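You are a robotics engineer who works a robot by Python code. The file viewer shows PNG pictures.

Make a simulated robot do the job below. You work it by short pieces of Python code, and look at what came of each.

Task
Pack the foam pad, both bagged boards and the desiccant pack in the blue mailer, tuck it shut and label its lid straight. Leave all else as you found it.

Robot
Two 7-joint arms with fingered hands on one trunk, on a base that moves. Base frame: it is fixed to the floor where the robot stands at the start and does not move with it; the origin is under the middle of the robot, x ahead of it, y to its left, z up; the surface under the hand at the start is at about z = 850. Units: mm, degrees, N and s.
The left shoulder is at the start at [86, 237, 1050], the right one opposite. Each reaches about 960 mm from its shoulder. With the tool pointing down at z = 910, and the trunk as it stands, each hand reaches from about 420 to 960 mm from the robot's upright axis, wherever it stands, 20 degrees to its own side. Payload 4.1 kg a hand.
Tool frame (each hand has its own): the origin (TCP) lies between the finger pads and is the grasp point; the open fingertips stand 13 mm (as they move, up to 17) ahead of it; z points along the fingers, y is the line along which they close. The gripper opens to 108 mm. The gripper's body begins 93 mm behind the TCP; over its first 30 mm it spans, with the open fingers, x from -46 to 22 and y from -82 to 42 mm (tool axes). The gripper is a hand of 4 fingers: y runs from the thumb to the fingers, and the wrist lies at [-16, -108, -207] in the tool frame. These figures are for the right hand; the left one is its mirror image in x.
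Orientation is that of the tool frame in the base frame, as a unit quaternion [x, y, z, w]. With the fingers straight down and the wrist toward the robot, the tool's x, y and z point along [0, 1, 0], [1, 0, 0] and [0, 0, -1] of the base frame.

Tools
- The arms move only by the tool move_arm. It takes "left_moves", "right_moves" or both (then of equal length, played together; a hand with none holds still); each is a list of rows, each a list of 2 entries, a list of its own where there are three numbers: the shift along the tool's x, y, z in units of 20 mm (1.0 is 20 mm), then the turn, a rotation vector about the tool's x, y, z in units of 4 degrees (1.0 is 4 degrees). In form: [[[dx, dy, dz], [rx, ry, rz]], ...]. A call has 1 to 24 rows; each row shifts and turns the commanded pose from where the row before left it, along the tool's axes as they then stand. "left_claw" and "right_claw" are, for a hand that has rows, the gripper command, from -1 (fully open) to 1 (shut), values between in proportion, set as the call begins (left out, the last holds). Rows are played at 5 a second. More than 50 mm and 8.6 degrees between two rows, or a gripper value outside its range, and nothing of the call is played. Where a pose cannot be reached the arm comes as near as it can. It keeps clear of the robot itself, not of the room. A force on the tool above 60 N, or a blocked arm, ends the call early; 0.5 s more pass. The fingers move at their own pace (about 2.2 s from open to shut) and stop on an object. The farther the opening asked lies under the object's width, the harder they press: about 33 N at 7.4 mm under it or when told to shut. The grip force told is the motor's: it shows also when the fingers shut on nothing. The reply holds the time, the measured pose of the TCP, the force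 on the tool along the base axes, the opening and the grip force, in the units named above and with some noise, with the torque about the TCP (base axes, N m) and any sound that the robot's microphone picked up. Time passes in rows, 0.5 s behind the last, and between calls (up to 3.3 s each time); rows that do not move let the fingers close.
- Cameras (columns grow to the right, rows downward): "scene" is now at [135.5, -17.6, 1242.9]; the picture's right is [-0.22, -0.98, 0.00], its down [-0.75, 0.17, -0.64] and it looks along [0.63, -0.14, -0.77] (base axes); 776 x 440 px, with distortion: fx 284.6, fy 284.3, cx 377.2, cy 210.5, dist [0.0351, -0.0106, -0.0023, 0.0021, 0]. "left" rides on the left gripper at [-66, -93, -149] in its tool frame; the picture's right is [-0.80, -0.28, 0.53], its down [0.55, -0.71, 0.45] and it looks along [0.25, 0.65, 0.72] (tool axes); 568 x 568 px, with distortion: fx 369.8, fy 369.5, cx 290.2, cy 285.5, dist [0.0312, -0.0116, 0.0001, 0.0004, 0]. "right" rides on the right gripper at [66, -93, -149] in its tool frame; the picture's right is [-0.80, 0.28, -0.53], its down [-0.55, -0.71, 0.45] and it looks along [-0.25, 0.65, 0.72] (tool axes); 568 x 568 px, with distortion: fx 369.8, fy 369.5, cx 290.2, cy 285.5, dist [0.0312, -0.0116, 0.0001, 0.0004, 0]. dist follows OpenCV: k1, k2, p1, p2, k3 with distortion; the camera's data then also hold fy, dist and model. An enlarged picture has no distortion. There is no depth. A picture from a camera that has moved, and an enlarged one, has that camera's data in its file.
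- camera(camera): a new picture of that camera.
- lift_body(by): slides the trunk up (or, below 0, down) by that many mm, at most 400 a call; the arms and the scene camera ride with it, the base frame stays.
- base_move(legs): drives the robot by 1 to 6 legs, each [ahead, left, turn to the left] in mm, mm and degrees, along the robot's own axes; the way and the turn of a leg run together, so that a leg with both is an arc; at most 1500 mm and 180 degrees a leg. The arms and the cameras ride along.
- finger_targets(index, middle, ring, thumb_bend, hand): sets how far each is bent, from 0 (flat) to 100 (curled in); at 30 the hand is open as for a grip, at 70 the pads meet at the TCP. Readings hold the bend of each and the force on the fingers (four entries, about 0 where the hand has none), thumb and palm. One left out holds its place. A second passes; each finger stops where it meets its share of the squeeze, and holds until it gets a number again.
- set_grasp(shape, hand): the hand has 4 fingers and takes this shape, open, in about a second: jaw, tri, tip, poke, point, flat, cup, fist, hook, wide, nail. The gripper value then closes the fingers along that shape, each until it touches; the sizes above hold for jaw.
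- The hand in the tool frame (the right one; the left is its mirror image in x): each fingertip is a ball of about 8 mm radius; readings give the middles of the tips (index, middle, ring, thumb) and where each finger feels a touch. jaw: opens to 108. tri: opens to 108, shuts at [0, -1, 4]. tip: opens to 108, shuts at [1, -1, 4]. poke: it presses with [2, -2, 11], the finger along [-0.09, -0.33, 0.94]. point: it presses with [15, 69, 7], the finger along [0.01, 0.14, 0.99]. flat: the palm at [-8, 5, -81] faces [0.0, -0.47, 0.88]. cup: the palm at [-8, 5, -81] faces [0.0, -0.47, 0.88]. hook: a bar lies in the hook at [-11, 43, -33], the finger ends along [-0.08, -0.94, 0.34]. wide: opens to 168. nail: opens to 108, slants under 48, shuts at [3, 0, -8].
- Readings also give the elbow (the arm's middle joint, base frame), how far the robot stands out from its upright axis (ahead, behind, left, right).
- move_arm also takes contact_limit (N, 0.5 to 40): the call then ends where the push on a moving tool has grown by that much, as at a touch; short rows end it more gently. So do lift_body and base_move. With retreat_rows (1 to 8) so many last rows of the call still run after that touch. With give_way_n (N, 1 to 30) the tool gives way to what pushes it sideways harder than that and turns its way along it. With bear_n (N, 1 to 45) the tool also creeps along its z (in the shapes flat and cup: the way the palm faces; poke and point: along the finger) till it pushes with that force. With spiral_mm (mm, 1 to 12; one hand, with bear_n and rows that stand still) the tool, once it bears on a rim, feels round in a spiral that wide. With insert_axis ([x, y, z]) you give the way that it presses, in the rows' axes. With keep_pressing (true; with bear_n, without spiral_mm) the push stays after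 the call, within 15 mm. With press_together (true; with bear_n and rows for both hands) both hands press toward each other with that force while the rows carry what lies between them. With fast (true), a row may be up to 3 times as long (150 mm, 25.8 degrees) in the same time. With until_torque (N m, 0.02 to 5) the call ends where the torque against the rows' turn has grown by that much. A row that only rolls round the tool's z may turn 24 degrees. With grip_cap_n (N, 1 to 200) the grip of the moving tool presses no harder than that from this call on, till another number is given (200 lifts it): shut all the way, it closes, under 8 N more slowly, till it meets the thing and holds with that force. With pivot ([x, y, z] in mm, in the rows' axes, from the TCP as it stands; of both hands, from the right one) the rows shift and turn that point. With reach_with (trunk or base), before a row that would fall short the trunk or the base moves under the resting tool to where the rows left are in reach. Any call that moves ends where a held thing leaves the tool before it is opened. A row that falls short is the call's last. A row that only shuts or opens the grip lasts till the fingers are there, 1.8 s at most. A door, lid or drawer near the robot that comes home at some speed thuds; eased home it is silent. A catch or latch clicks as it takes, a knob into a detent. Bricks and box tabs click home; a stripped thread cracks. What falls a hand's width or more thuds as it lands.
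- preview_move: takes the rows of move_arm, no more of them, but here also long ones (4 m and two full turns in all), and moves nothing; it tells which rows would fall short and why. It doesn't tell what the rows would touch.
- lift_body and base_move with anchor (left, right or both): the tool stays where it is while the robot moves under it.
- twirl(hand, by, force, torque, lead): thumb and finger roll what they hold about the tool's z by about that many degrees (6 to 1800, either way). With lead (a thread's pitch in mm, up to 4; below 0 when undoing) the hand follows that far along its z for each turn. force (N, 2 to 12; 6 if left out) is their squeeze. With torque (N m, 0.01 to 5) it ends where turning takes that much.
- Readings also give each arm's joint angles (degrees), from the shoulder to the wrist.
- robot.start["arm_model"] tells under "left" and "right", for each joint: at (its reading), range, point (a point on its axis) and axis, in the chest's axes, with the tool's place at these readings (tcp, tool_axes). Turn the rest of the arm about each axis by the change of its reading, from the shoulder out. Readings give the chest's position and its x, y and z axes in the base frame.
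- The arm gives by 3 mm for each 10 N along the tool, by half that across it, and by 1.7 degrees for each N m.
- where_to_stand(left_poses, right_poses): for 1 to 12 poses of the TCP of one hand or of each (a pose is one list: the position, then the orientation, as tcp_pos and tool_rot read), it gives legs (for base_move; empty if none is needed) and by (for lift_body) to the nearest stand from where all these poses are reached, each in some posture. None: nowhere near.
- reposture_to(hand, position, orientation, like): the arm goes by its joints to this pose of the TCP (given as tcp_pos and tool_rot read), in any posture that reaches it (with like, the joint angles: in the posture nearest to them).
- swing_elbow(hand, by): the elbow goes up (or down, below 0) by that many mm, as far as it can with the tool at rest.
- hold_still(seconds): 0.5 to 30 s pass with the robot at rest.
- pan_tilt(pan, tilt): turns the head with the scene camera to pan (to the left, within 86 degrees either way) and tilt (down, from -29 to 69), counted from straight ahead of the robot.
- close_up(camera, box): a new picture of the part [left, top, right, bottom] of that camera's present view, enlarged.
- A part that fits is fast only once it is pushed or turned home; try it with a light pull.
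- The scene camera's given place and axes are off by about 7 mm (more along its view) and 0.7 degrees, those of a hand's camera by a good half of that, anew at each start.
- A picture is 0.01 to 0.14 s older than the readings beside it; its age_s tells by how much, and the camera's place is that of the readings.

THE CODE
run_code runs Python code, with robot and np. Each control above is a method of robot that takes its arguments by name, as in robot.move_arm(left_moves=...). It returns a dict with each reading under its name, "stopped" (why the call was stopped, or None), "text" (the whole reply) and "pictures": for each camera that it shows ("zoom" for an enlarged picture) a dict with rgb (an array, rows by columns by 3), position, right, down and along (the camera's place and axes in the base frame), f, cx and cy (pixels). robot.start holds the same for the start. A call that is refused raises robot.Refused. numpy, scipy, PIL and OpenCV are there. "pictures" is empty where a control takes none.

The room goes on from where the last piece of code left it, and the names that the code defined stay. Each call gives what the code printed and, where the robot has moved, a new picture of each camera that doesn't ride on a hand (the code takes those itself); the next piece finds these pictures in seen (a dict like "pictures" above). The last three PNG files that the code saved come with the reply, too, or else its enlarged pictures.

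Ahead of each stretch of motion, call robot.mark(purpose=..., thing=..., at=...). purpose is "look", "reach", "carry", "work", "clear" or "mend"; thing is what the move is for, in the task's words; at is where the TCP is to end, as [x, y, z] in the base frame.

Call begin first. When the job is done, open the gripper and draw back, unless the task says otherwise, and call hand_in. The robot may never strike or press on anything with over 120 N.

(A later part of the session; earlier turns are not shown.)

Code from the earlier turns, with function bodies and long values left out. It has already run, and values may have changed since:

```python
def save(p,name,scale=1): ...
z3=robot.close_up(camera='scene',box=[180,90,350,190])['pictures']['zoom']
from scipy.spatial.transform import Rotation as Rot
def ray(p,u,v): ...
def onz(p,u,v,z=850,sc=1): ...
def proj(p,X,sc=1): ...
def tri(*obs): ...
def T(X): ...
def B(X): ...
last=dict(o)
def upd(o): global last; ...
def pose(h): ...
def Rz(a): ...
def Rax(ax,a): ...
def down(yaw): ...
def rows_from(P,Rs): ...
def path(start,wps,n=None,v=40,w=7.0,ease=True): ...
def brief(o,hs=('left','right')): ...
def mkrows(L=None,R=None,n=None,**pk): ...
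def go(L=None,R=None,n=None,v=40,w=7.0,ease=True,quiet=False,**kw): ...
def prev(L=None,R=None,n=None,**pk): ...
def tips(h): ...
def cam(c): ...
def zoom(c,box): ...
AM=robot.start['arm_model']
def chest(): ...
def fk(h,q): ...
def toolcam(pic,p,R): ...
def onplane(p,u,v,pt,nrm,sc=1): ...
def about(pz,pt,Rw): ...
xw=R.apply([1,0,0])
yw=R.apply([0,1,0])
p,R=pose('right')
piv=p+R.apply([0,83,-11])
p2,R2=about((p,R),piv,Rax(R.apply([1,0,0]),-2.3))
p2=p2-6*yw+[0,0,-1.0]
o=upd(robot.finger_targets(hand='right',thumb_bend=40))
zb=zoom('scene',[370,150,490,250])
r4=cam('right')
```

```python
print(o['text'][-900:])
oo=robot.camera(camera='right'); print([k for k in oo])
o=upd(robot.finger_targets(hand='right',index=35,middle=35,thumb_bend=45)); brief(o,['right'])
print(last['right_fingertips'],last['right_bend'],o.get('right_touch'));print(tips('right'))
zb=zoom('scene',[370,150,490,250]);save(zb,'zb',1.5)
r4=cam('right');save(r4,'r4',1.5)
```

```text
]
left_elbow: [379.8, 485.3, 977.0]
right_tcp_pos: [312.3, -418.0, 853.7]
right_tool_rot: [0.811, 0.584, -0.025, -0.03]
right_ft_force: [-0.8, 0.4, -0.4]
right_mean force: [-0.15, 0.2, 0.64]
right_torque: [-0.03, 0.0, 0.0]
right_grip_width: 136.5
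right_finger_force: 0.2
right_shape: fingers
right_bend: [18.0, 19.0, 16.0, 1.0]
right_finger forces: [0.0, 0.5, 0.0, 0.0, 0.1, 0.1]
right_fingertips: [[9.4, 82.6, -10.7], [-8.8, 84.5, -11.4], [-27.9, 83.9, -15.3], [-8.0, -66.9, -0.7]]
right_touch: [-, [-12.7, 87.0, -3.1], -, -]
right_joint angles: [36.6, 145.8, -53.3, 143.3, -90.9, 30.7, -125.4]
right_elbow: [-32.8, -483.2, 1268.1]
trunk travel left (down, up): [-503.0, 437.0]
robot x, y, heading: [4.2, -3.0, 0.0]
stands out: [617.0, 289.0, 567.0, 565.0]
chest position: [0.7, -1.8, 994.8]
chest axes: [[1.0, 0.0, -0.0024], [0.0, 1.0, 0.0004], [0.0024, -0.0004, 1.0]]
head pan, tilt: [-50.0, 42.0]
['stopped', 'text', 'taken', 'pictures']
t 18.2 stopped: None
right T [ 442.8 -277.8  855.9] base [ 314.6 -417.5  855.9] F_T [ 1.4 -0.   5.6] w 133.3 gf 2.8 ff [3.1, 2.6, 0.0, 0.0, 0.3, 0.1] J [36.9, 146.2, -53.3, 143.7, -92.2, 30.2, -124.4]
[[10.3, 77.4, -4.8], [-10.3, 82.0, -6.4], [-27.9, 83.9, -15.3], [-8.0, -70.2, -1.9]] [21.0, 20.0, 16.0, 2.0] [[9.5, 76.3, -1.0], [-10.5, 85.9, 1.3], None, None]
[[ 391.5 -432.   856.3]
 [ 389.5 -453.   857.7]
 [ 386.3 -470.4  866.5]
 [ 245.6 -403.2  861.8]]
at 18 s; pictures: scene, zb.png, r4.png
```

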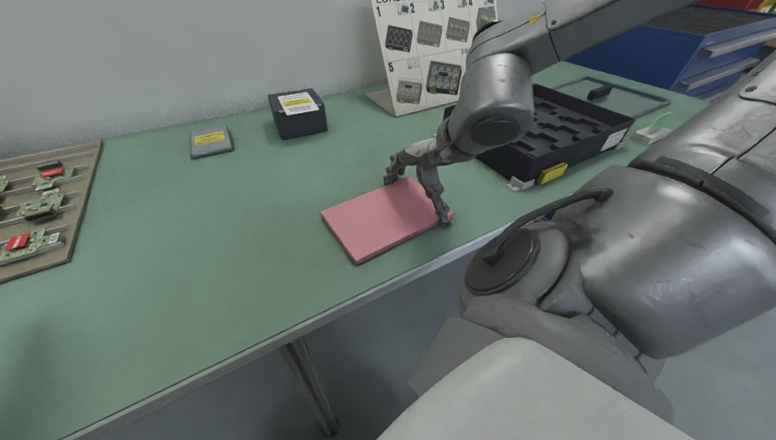

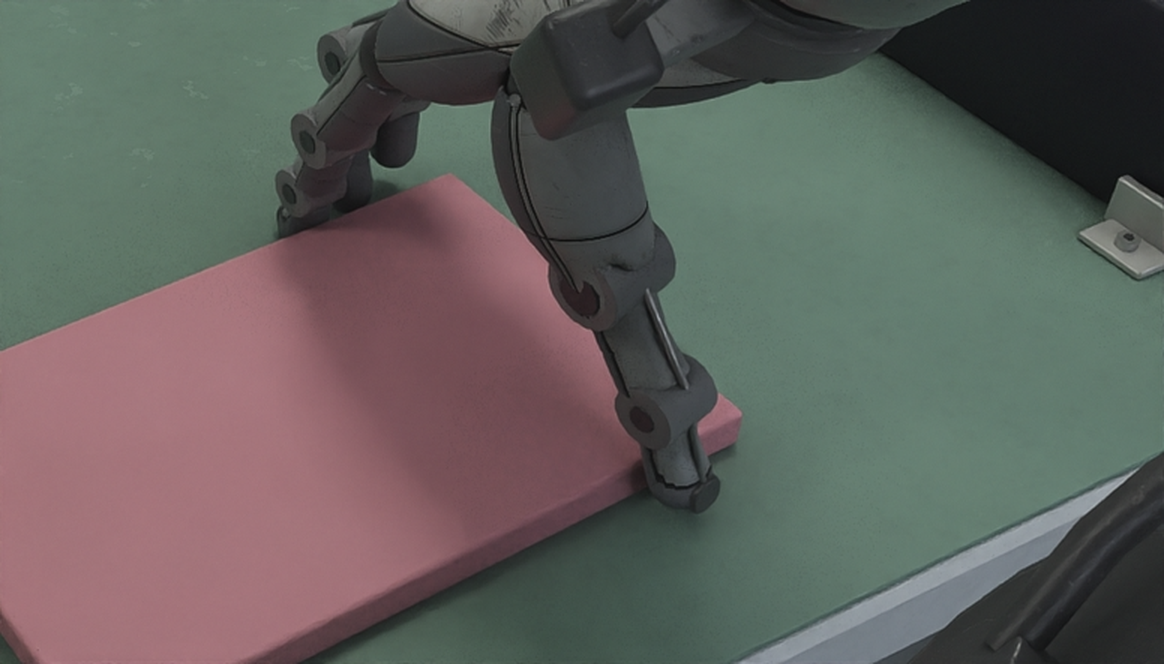

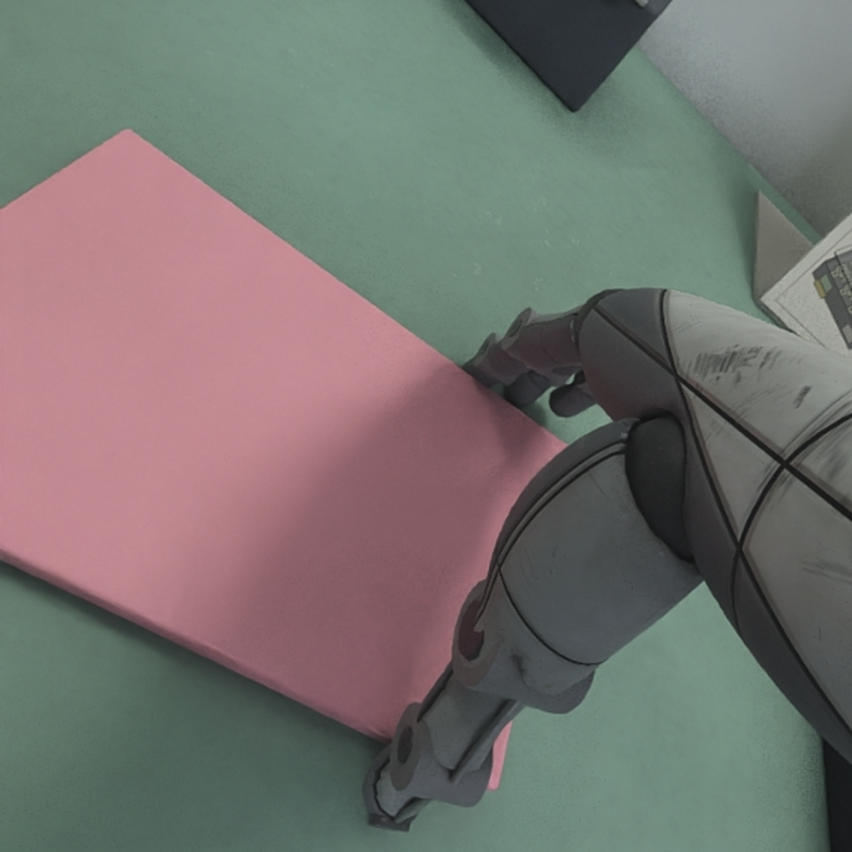

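```python
def rel(h,dw,n=1,still=0,rot=None):
    p,R=pose(h); d=R.inv().apply(np.array(dw,float))/20/n
    return [[[float(x) for x in d],[0,0,0]] for _ in range(n)]+[[[0,0,0],[0,0,0]]]*still
def hand(h,o=None):
    print(h,last[h+'_shape'],'tips',last[h+'_fingertips'],'bend',last[h+'_bend'],'touch',o.get(h+'_touch') if o else '')
    print(np.array([T(x) for x in tips(h)]).tolist().__repr__()[:0], T(tips(h)).round(1).tolist())
o=upd(robot.move_arm(right_moves=rel('right',[0,0,2.2],1,3)));brief(o,['right']);hand('right',o)
zb=zoom('scene',[370,150,490,250]);save(zb,'zb',1.5)
```

```text
t 19.5 stopped: None
right T [ 442.6 -278.1  857.9] base [ 314.3 -417.7  857.9] F_T [0.3 0.4 4.1] w 132.1 gf 3.0 ff [1.2, 4.2, 0.0, 0.0, 1.0, 0.0] J [39.1, 145.6, -54.3, 143.6, -91.6, 31.8, -125.3]
  >> right joints allow a turn about the tool's z of: [0.0, 0.0]
right fingers tips [[10.2, 77.3, -4.2], [-8.9, 82.2, -4.8], [-27.9, 83.9, -15.3], [-8.2, -69.4, -2.3]] bend [22.0, 20.0, 16.0, 0.0] touch [[10.6, 69.8, -7.4], [-9.6, 85.8, 3.6], None, [-8.1, -60.9, -3.7]]
 [[519.5, -264.3, 857.3], [525.3, -283.1, 857.8], [528.5, -302.0, 868.2], [374.0, -289.5, 864.5]]
at 19 s; pictures: scene, zb.png
```

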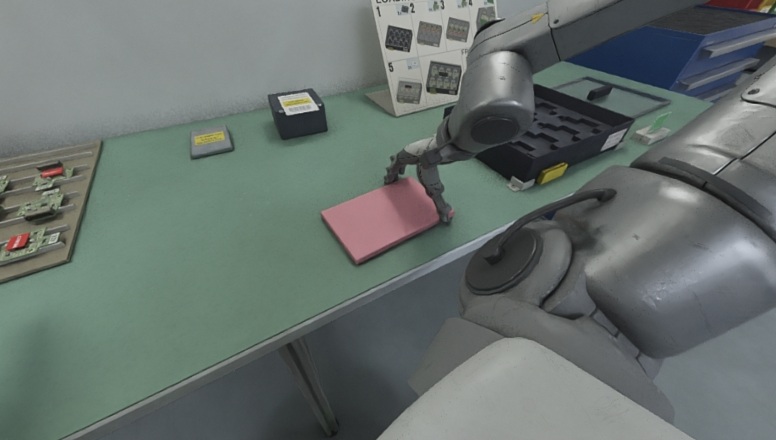

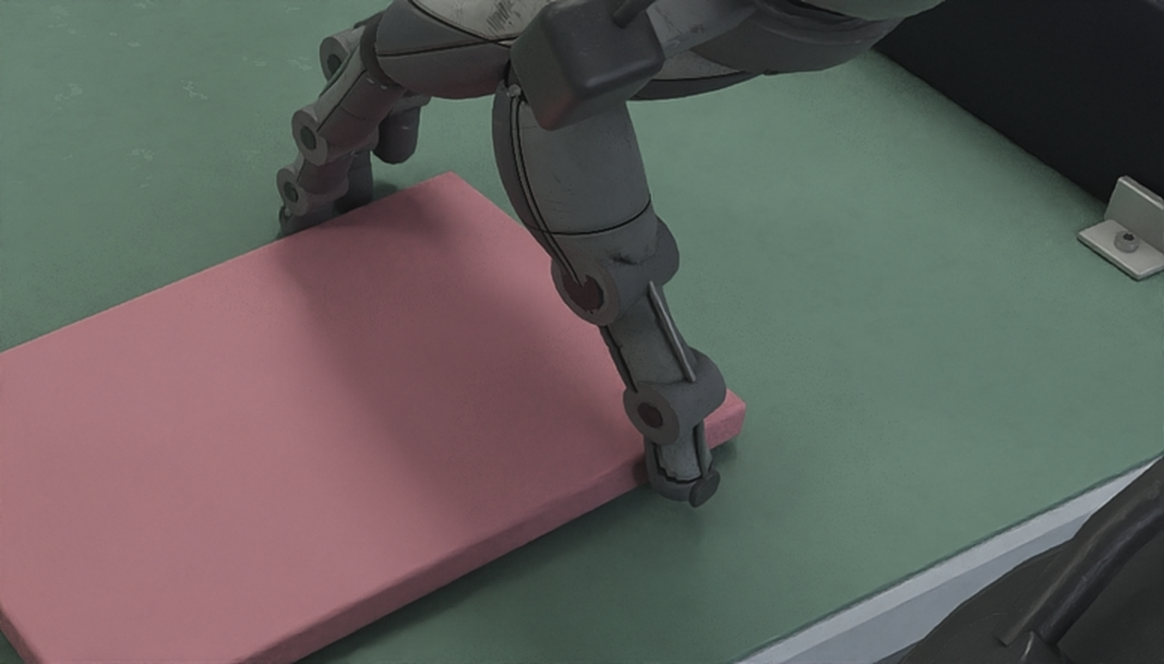

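```python
robot.mark(purpose='carry',thing='foam pad',at=[315,-418,990])
o=upd(robot.move_arm(right_moves=rel('right',[0,0,5],4,3)));brief(o,['right']);hand('right',o)
zb=zoom('scene',[310,150,490,280]);save(zb,'zb',1.5)
```

```text
t 21.1 stopped: None
right T [ 440.8 -277.7  862. ] base [ 312.7 -416.7  862. ] F_T [ 0.4 -0.4  3.3] w 131.3 gf 3.0 ff [1.7, 3.4, 0.1, 0.0, 1.6, 0.0] J [47.3, 143.2, -58.2, 143.5, -91.0, 38.0, -127.2]
  >> right joints allow a turn about the tool's z of: [0.0, -20.0]
right fingers tips [[10.2, 77.3, -4.2], [-10.0, 79.8, -1.7], [-27.9, 83.9, -15.3], [-8.4, -67.8, -2.2]] bend [22.0, 21.0, 16.0, 0.0] touch [[11.2, 69.4, -8.8], [-11.4, 83.5, 6.3], None, [-7.5, -61.4, -2.7]]
 [[517.6, -264.1, 861.0], [520.9, -284.1, 858.4], [526.7, -301.8, 871.8], [373.7, -289.1, 868.7]]
at 21 s; pictures: scene, zb.png
```

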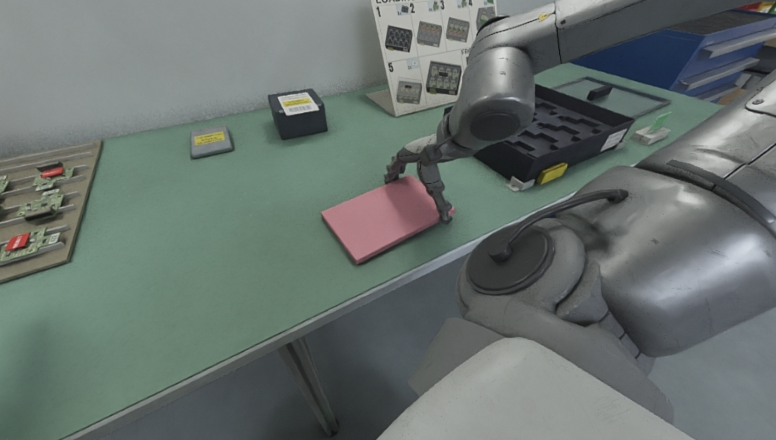

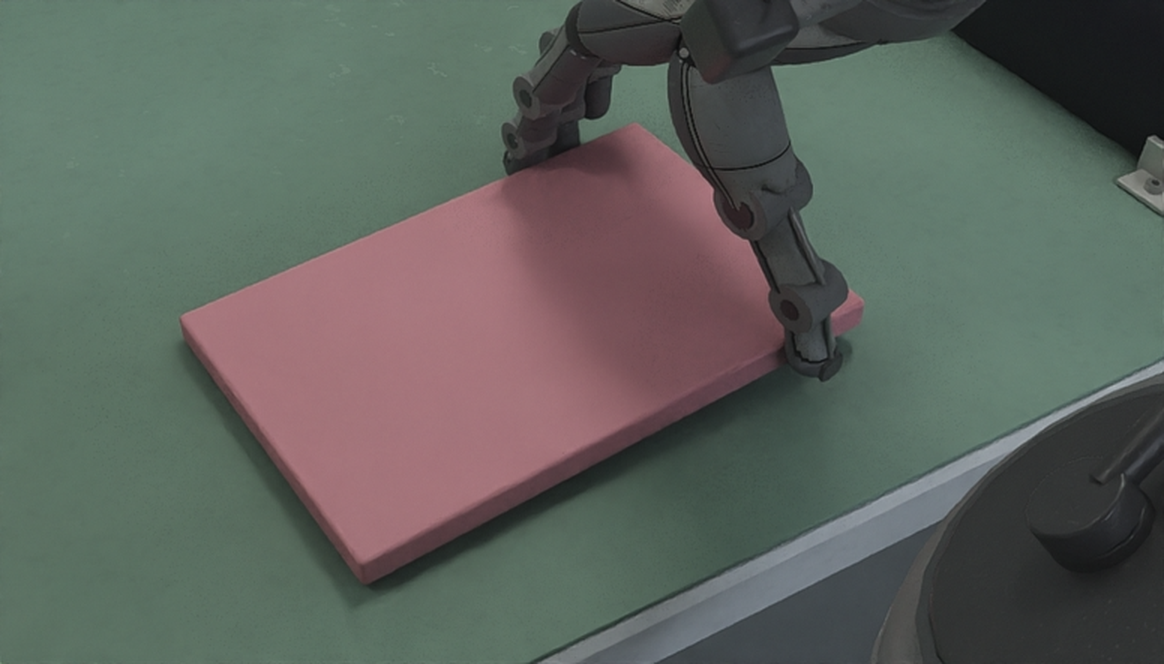

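```python
o=upd(robot.move_arm(right_moves=rel('right',[0,0,8],4,2)));brief(o,['right']);hand('right',o)
zb=zoom('scene',[310,150,490,280]);save(zb,'zb',1.5)
r4=cam('right');save(r4,'r4',1.5)
```

```text
t 22.5 stopped: None
right T [ 441.2 -277.7  869.1] base [ 313.1 -416.8  869.1] F_T [-0.2 -0.3 -0.4] w 131.3 gf 1.7 ff [1.7, 0.0, 0.0, 0.0, 1.9, 0.0] J [51.9, 142.7, -60.1, 143.1, -88.7, 41.4, -129.9]
  >> right joints allow a turn about the tool's z of: [10.0, -20.0]
right fingers tips [[11.2, 77.0, -4.1], [-9.4, 78.0, 0.1], [-27.9, 83.9, -15.3], [-8.4, -67.8, -2.2]] bend [22.0, 22.0, 16.0, 0.0] touch [[10.6, 68.8, -9.3], None, None, [-8.0, -61.0, -3.2]]
 [[517.7, -263.0, 867.2], [519.3, -283.6, 863.1], [527.2, -301.7, 878.0], [374.2, -289.1, 876.5]]
at 22 s; pictures: scene, zb.png, r4.png
```

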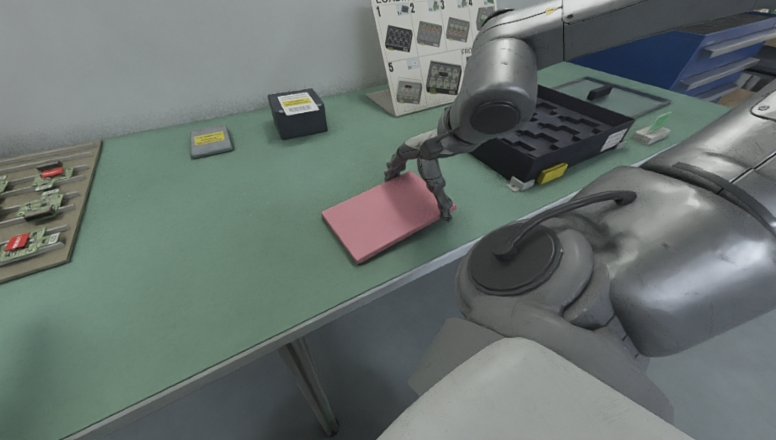

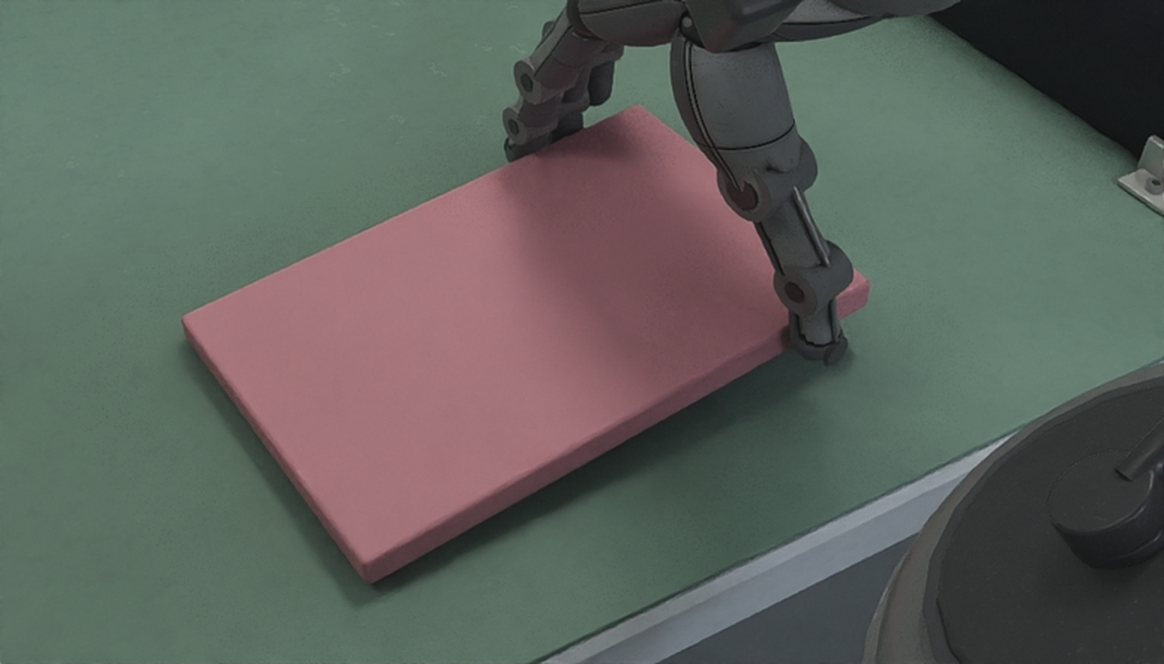

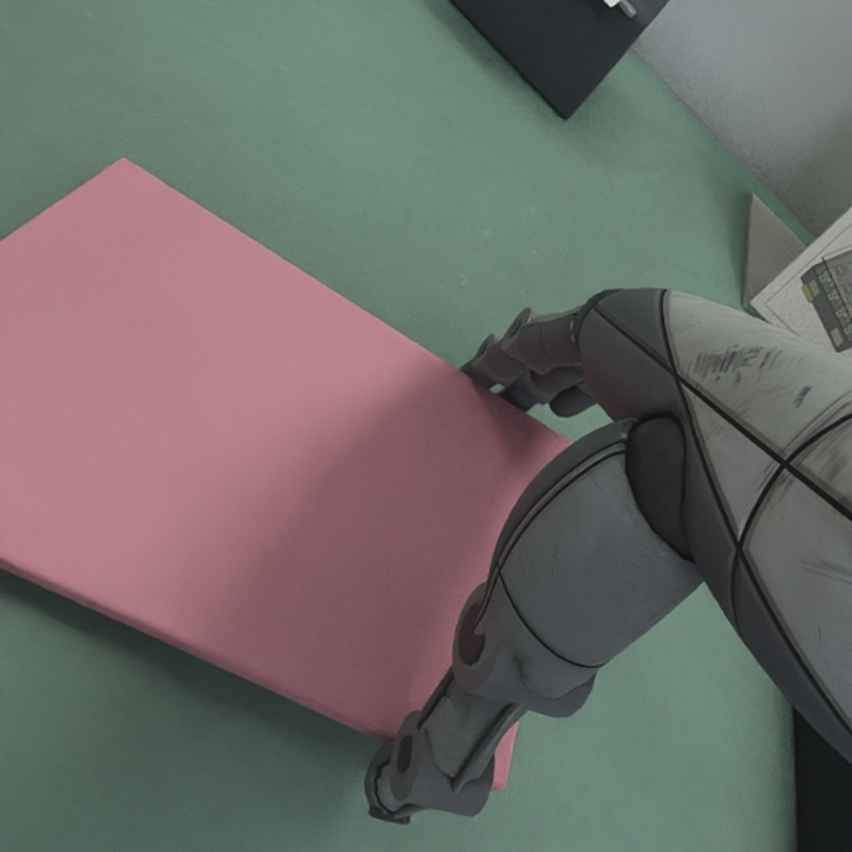

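```python
robot.mark(purpose='reach',thing='foam pad',at=[313,-417,869])
o=upd(robot.finger_targets(hand='right',index=45,middle=45,ring=45)); brief(o,['right']);hand('right',o)
zb=zoom('scene',[310,150,490,280]);save(zb,'zb',1.5)
r4=cam('right');save(r4,'r4',1.5)
```

```text
t 23.6 stopped: None
right T [ 441.1 -277.7  869.1] base [ 313.  -416.8  869.1] F_T [ 0.3  0.6 -0.5] w 131.4 gf 6.4 ff [0.6, 2.9, 2.9, 0.0, 6.2, 0.0] J [51.9, 142.7, -60.1, 143.1, -88.7, 41.4, -129.9]
right fingers tips [[9.2, 71.7, -1.7], [-9.1, 70.6, 2.4], [-27.6, 69.6, -7.2], [-9.2, -73.2, -3.8]] bend [25.0, 26.0, 26.0, 0.0] touch [[10.2, 63.1, -6.9], [-8.7, 63.4, 3.4], [-29.8, 64.3, -7.6], [-8.5, -65.5, -4.7]]
 [[512.2, -265.3, 865.3], [511.6, -283.7, 861.3], [512.2, -302.1, 871.0], [368.9, -290.1, 878.5]]
at 24 s; pictures: scene, zb.png, r4.png
```

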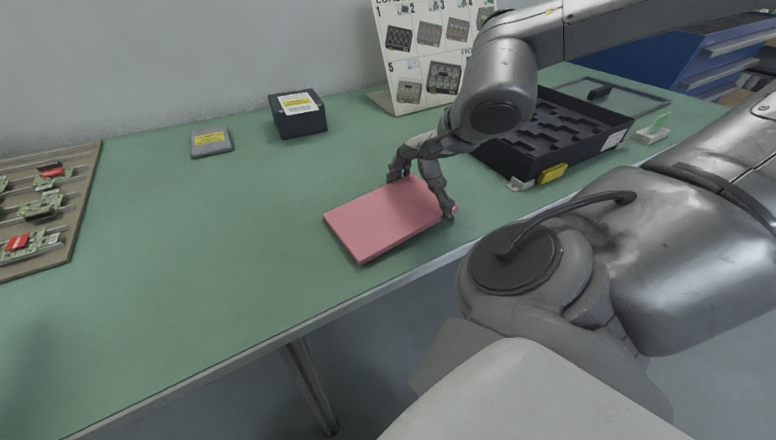

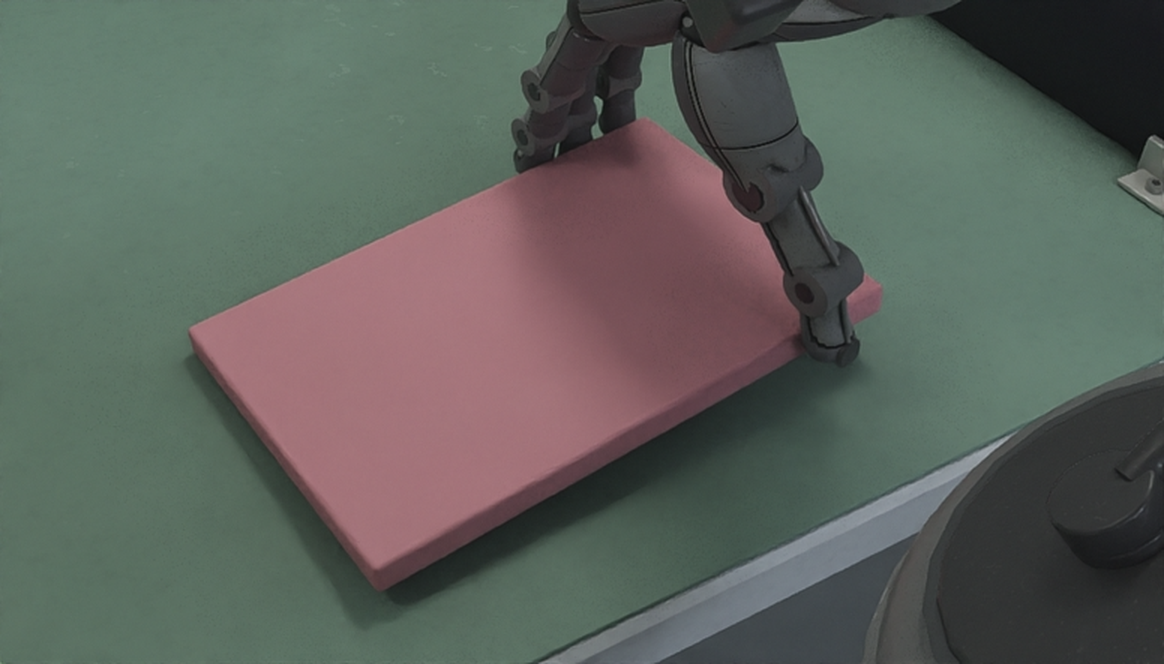

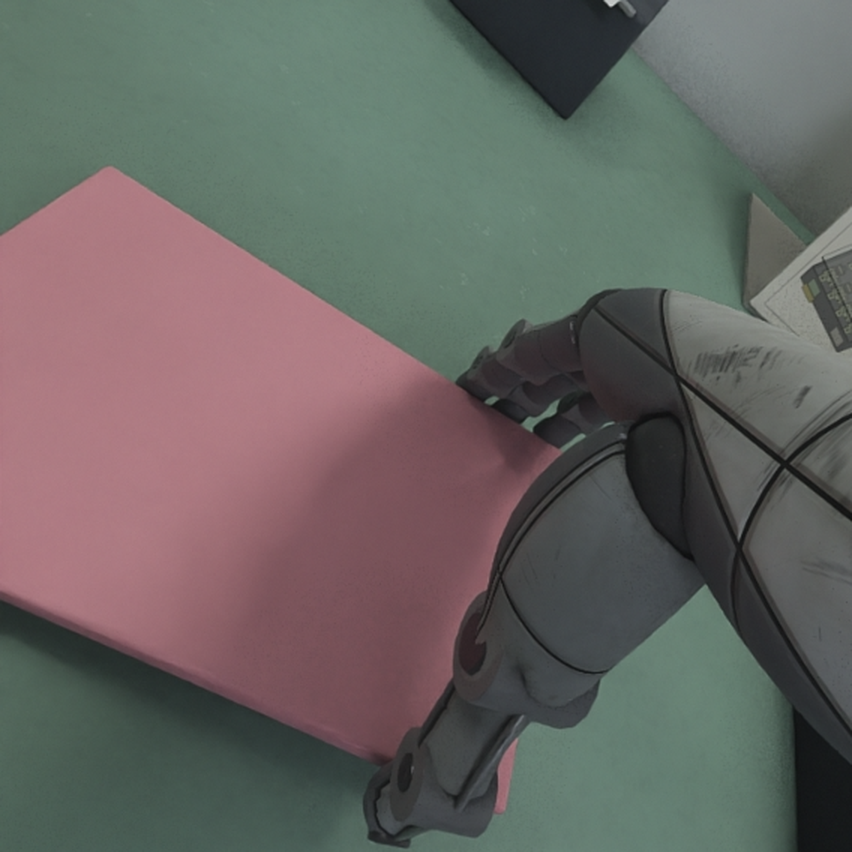

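```python
p,R=pose('right')
tgt=np.array([470,-390,985.])
robot.mark(purpose='carry',thing='foam pad',at=tgt.tolist())
prev(R=[(p+[8,0,40],R),(tgt,R)],v=22)
o=go(R=[(p+[8,0,40],R),(tgt,R)],v=22);hand('right',o); print(last['right_elbow'])
r5=cam('right');save(r5,'r5',1.0)
s4=cam('scene');save(s4,'s4',2)
```

```text
12 rows: every row is in reach
right fingertips at the last pose, as now bent (base frame): [[541.0, -404.0, 981.0], [533.0, -421.0, 977.0], [527.0, -439.0, 987.0], [398.0, -376.0, 995.0]]
t 26.4 stopped: None
right T [ 577.8 -197.6  985.9] base [ 469.3 -390.7  985.9] F_T [ 0.2  0.7 -0.2] w 131.2 gf 6.2 ff [0.5, 2.8, 2.9, 0.1, 6.4, 0.0] J [57.1, 102.0, -26.9, 116.7, -90.4, 89.1, -126.6]
  >> right joints allow a turn about the tool's z of: [310.0, -30.0]
right fingers tips [[9.2, 71.7, -1.7], [-9.0, 68.9, 3.3], [-27.6, 69.6, -7.2], [-9.2, -73.2, -3.8]] bend [25.0, 26.0, 26.0, 0.0] touch [[9.1, 62.5, -6.8], [-9.0, 63.8, 2.2], [-28.4, 64.4, -6.8], [-9.9, -67.8, -5.1]]
 [[649.0, -185.4, 982.1], [646.6, -203.7, 977.4], [648.9, -222.2, 987.8], [505.6, -209.8, 995.3]]
[146.4, -599.4, 1112.4]
at 26 s; pictures: scene, r5.png, s4.png
```

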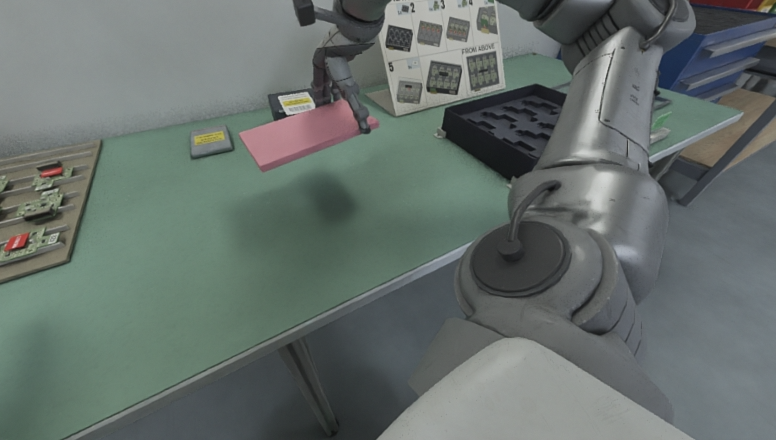

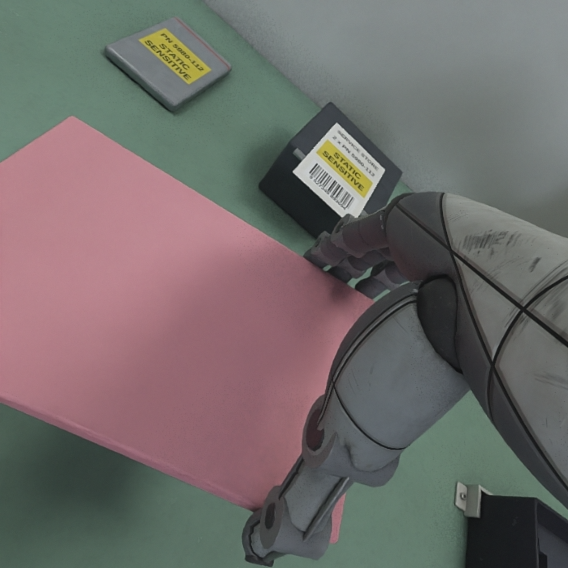

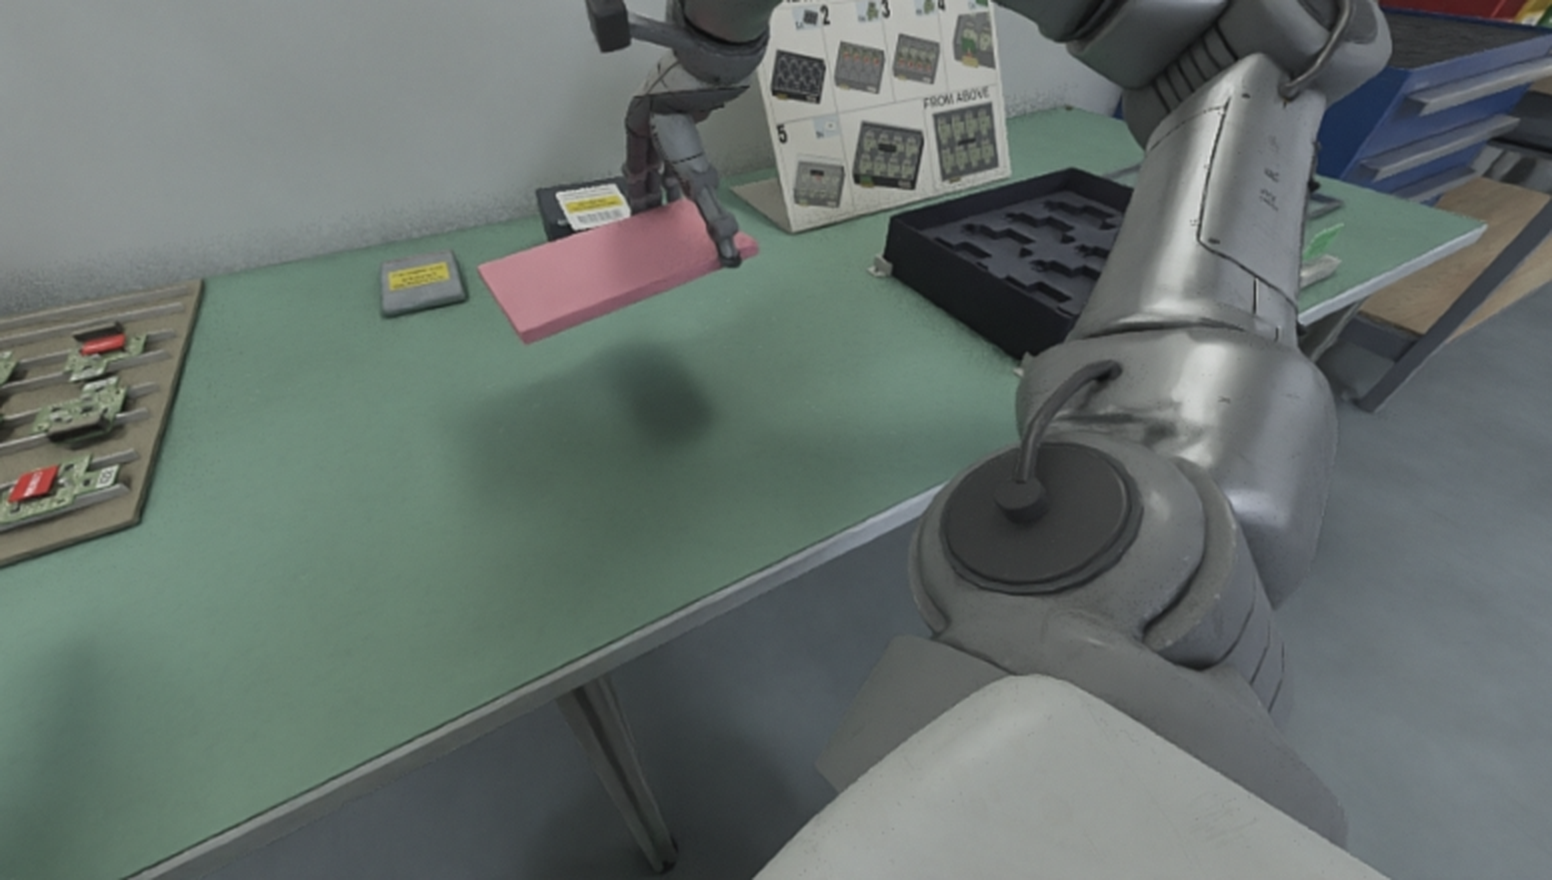

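```python
for a,b in [((104,49),(148,385)),]:
    pass
robot.mark(purpose='look',thing='bagged boards',at=pose('left')[0].tolist())
o=upd(robot.pan_tilt(pan=30,tilt=38))
s5=cam('scene');save(s5,'s5',2)
zz=zoom('scene',[220,0,520,220]);save(zz,'zz',1.5)
zr=zoom('right',[90,0,250,130]);save(zr,'zr',1.5)
```

```text
at 28 s; pictures: scene, s5.png, zz.png, zr.png
```

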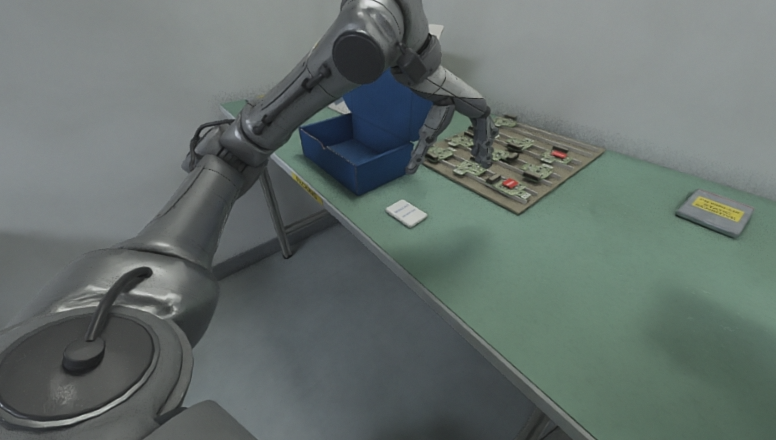

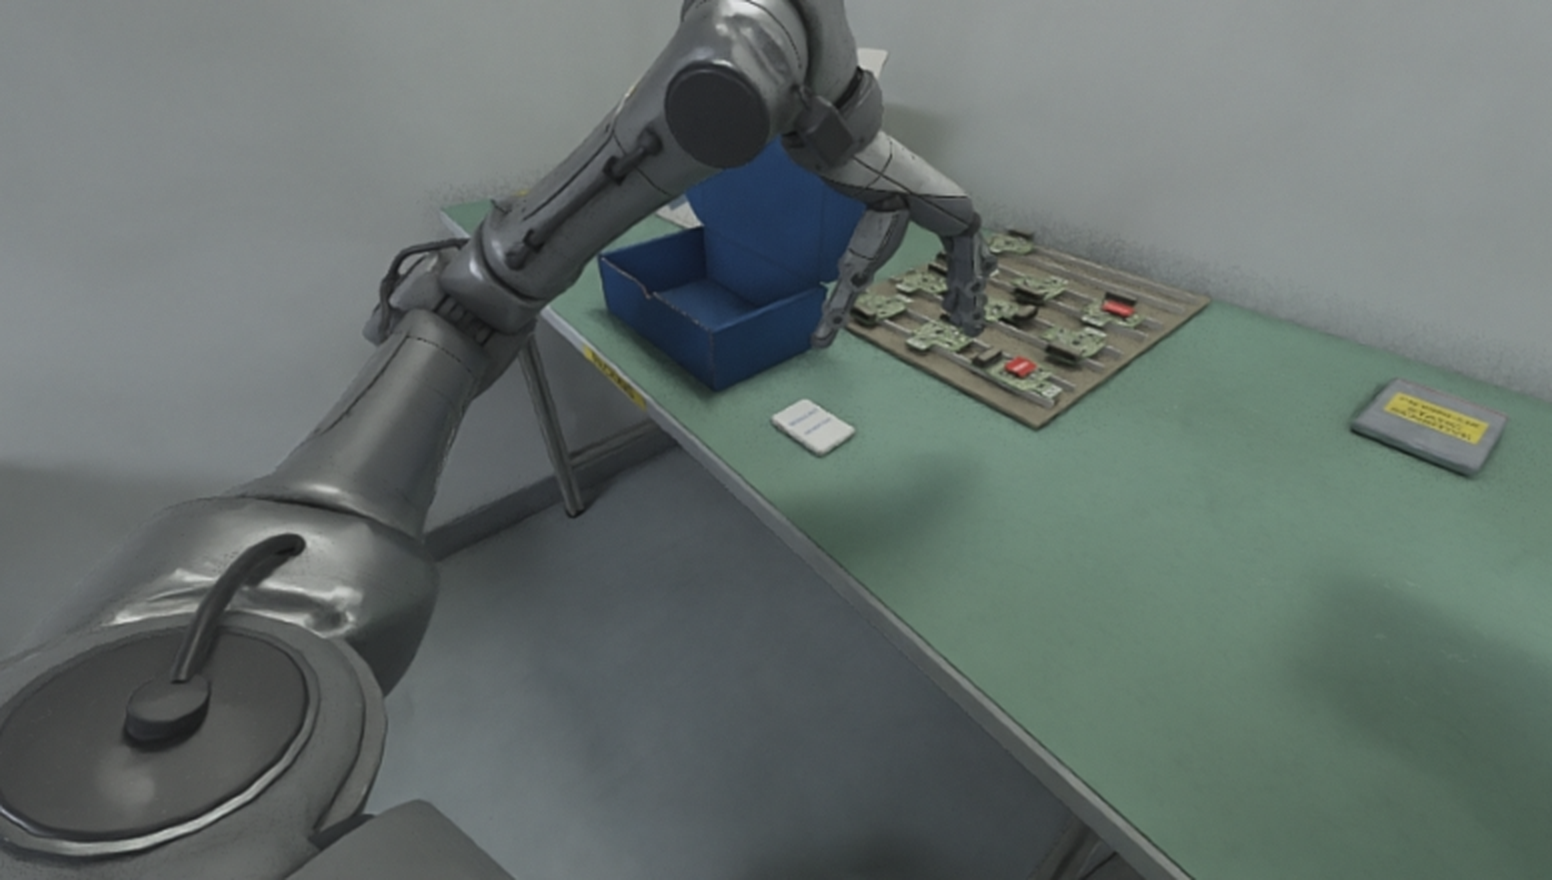

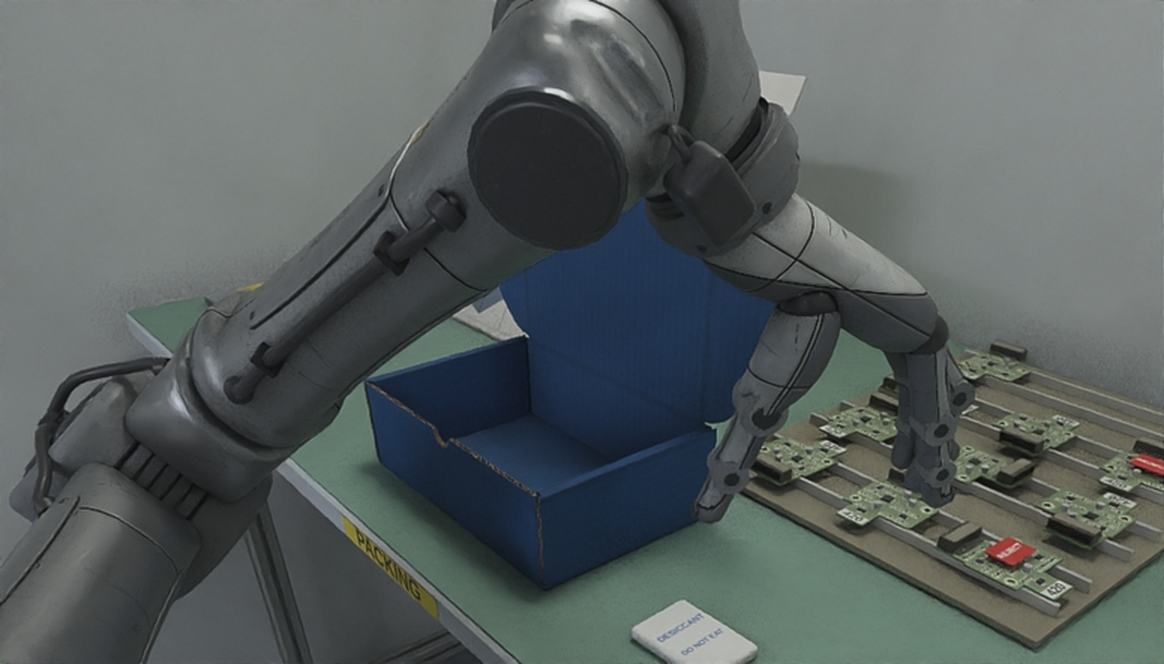

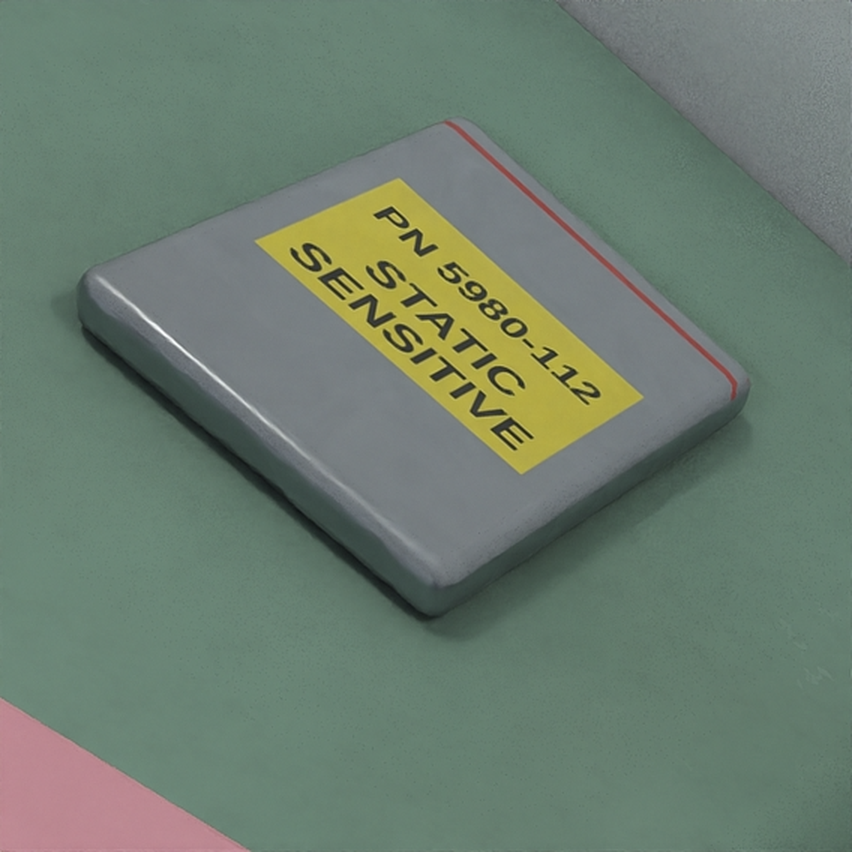

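```python
prs=[((174,421),(400,178)),((353,382),(644,397)),((366,441),(522,475)),((179,482),(254,241))]
for a,b in prs:
    X,e=tri((z3,*a,1.5),(zr,*b,1.5)); print(T(X),e,T(onz(zr,*b,864,1.5)),T(onz(z3,*a,864,1.5)))
print([T(onz(zr,*q,858,1.5)) for q in [(76,290),(455,118),(752,392),(432,606)]])
print('bag2?',T(onz(zz,250,288,864,1.5)),'table corner',T(onz(zz,127,312,850,1.5)),T(onz(zz,205,297,850,1.5)))
def leg_to(n,u,hd):
    x,y,h=last['robot x, y, heading']
    t=B([n,u,0]); d=Rz(-h).apply([t[0]-x,t[1]-y,0])[:2]; a=np.radians(hd-20.9-h)
    if abs(a)>1e-3:
        M=np.array([[np.sin(a),-(1-np.cos(a))],[1-np.cos(a),np.sin(a)]])/a; d=np.linalg.solve(M,d)
    return [float(d[0]),float(d[1]),float(np.degrees(a))]
def base():
    x,y,h=last['robot x, y, heading']; print('base T',T([x,y,0])[:2],'heading',round(h+20.9,1),'chest',last['chest position'])
# offline IK along a path, to test stands
from scipy.optimize import least_squares
def ik(h,p,R,q0,st=None,cz=None):
    if st is None: cp,cR=chest()
    else:
        cp=B([st[0],st[1],cz if cz else last['chest position'][2]]); cR=Rz(st[2]-20.9).as_matrix()
    pl=cR.T@(np.array(p)-cp); Rl=cR.T@R.as_matrix(); rg=np.array(AM[h]['range'])
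    q0=np.clip(np.array(q0,float),rg[:,0]+1.01,rg[:,1]-1.01)
    def f(q):
        a,b,_=fk(h,q); return np.r_[a-pl,200*Rot.from_matrix(b@Rl.T).as_rotvec(),0.02*(q-q0)]
    s=least_squares(f,q0,bounds=(rg[:,0]+1,rg[:,1]-1))
    return s.x,np.linalg.norm(s.fun[:6]),(cR@fk(h,s.x)[2].T).T+cp
bagT=np.array([885,22,862.]); byaw=-23.2
for st in [(50,-80,-22),(50,-110,-15),(60,-110,-10)]:
    q,e,pts=ik('left',B(bagT),down(byaw-90),last['left_joint angles'],st); print(st,q,round(e,1),T(pts[3]))
```

```text
[901.8  49.6 866.3] [5.1, 5.1] [897.3  46.1 864. ] [916.8  53.1 864. ]
[891.5 -15.7 871.1] [4.8, 4.8] [894.7 -16.7 864. ] [915.  -12.9 864. ]
[846.1 -13.3 869.9] [4.5, 4.5] [847.7 -14.7 864. ] [865.2 -10.4 864. ]
[853.7  51.8 866.7] [5.0, 5.0] [850.2  48.5 864. ] [868.3  55.5 864. ]
[array([813.7,  59.4, 858. ]), array([936.6,  55.8, 858. ]), array([932.2, -27.3, 858. ]), array([807.5, -21.3, 858. ])]
bag2? [ 490.2 1300.2  864. ] table corner [ 346.1 1350.7  850. ] [ 444.3 1348.5  850. ]
(50, -80, -22) [ 65.   51.4 -20.8  57.7  90.4 -97.8 -54.4] 0.0 [586.  204.3 965.7]
(50, -110, -15) [ 74.4  42.7 -25.7  43.3  88.6 -98.3 -63. ] 0.1 [571.4 164.1 994.3]
(60, -110, -10) [ 79.6  35.6 -28.3  36.3  87.8 -97.4 -66.2] 0.1 [ 567.4  152.8 1009.6]
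at 28 s; pictures: none, as the robot has not moved
```

```python
bagT=np.array([874,17,862.]); byaw=-23.1
robot.mark(purpose='reach',thing='bagged board',at=B(bagT).tolist())
lg=leg_to(40,-90,-18); print(lg)
o=upd(robot.base_move(legs=[lg])); brief(o); base()
Rb=down(byaw-90)
pb=B(bagT)-Rb.apply([5,0,0])
prev(L=[([pb[0],pb[1],925],Rb)])
prev(L=[([pb[0],pb[1],925],Rb),([pb[0],pb[1],860],Rb)])
```

```text
[33.38808675132182, -91.29648793561219, -38.9]
t 36.6 stopped: None
left T [ 593.  -117.2  983. ] base [ 512.2 -321.   983. ] F_T [ 0.   0.  -0.3] w 107.5 gf 0.1 ff [0.0, 0.0, 0.0, 0.0, 0.0, 0.0] J [64.2, 55.8, -21.4, 130.3, 85.9, -95.8, 35.4]
right T [ 356.3 -608.   986.5] base [ 116.  -695.1  986.5] F_T [0.6 0.9 0.2] w 131.1 gf 6.3 ff [0.4, 2.9, 2.8, 0.0, 6.0, 0.0] J [57.2, 102.0, -27.0, 116.7, -90.4, 89.0, -126.6]
  >> the left forearm leant on something, up to 15 N
base T [ 33.  -95.4] heading -18.3 chest [3.4, -97.5, 996.3]
10 rows: every row is in reach
left fingertips at the last pose, as now bent (base frame): [[785.0, -348.0, 921.0], [803.0, -356.0, 921.0], [819.0, -363.0, 925.0], [848.0, -242.0, 924.0]]
14 rows: every row is in reach
left fingertips at the last pose, as now bent (base frame): [[786.0, -348.0, 856.0], [803.0, -356.0, 856.0], [819.0, -363.0, 860.0], [849.0, -242.0, 859.0]]
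at 37 s; pictures: scene
```

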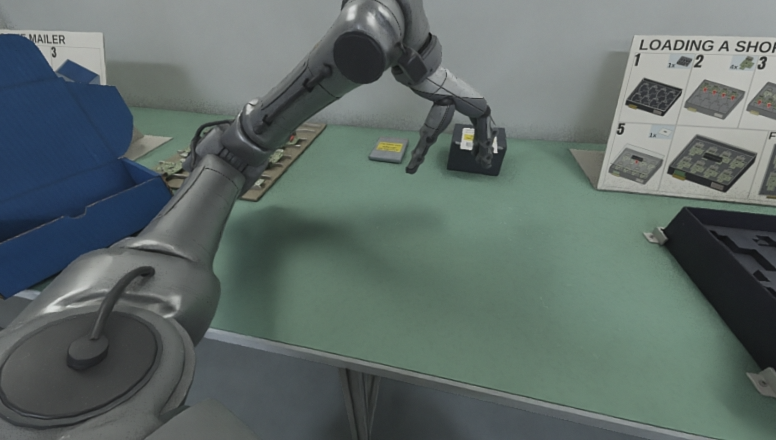

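```python
s6=cam('scene');save(s6,'s6',2)
zz=zoom('scene',[0,20,340,320]);save(zz,'zz',1.5)
print(T(last['left_elbow']))
l2=cam('left');save(l2,'l2',1.5)
```

```text
[549.1 252.  971.4]
at 37 s; pictures: s6.png, zz.png, l2.png
```

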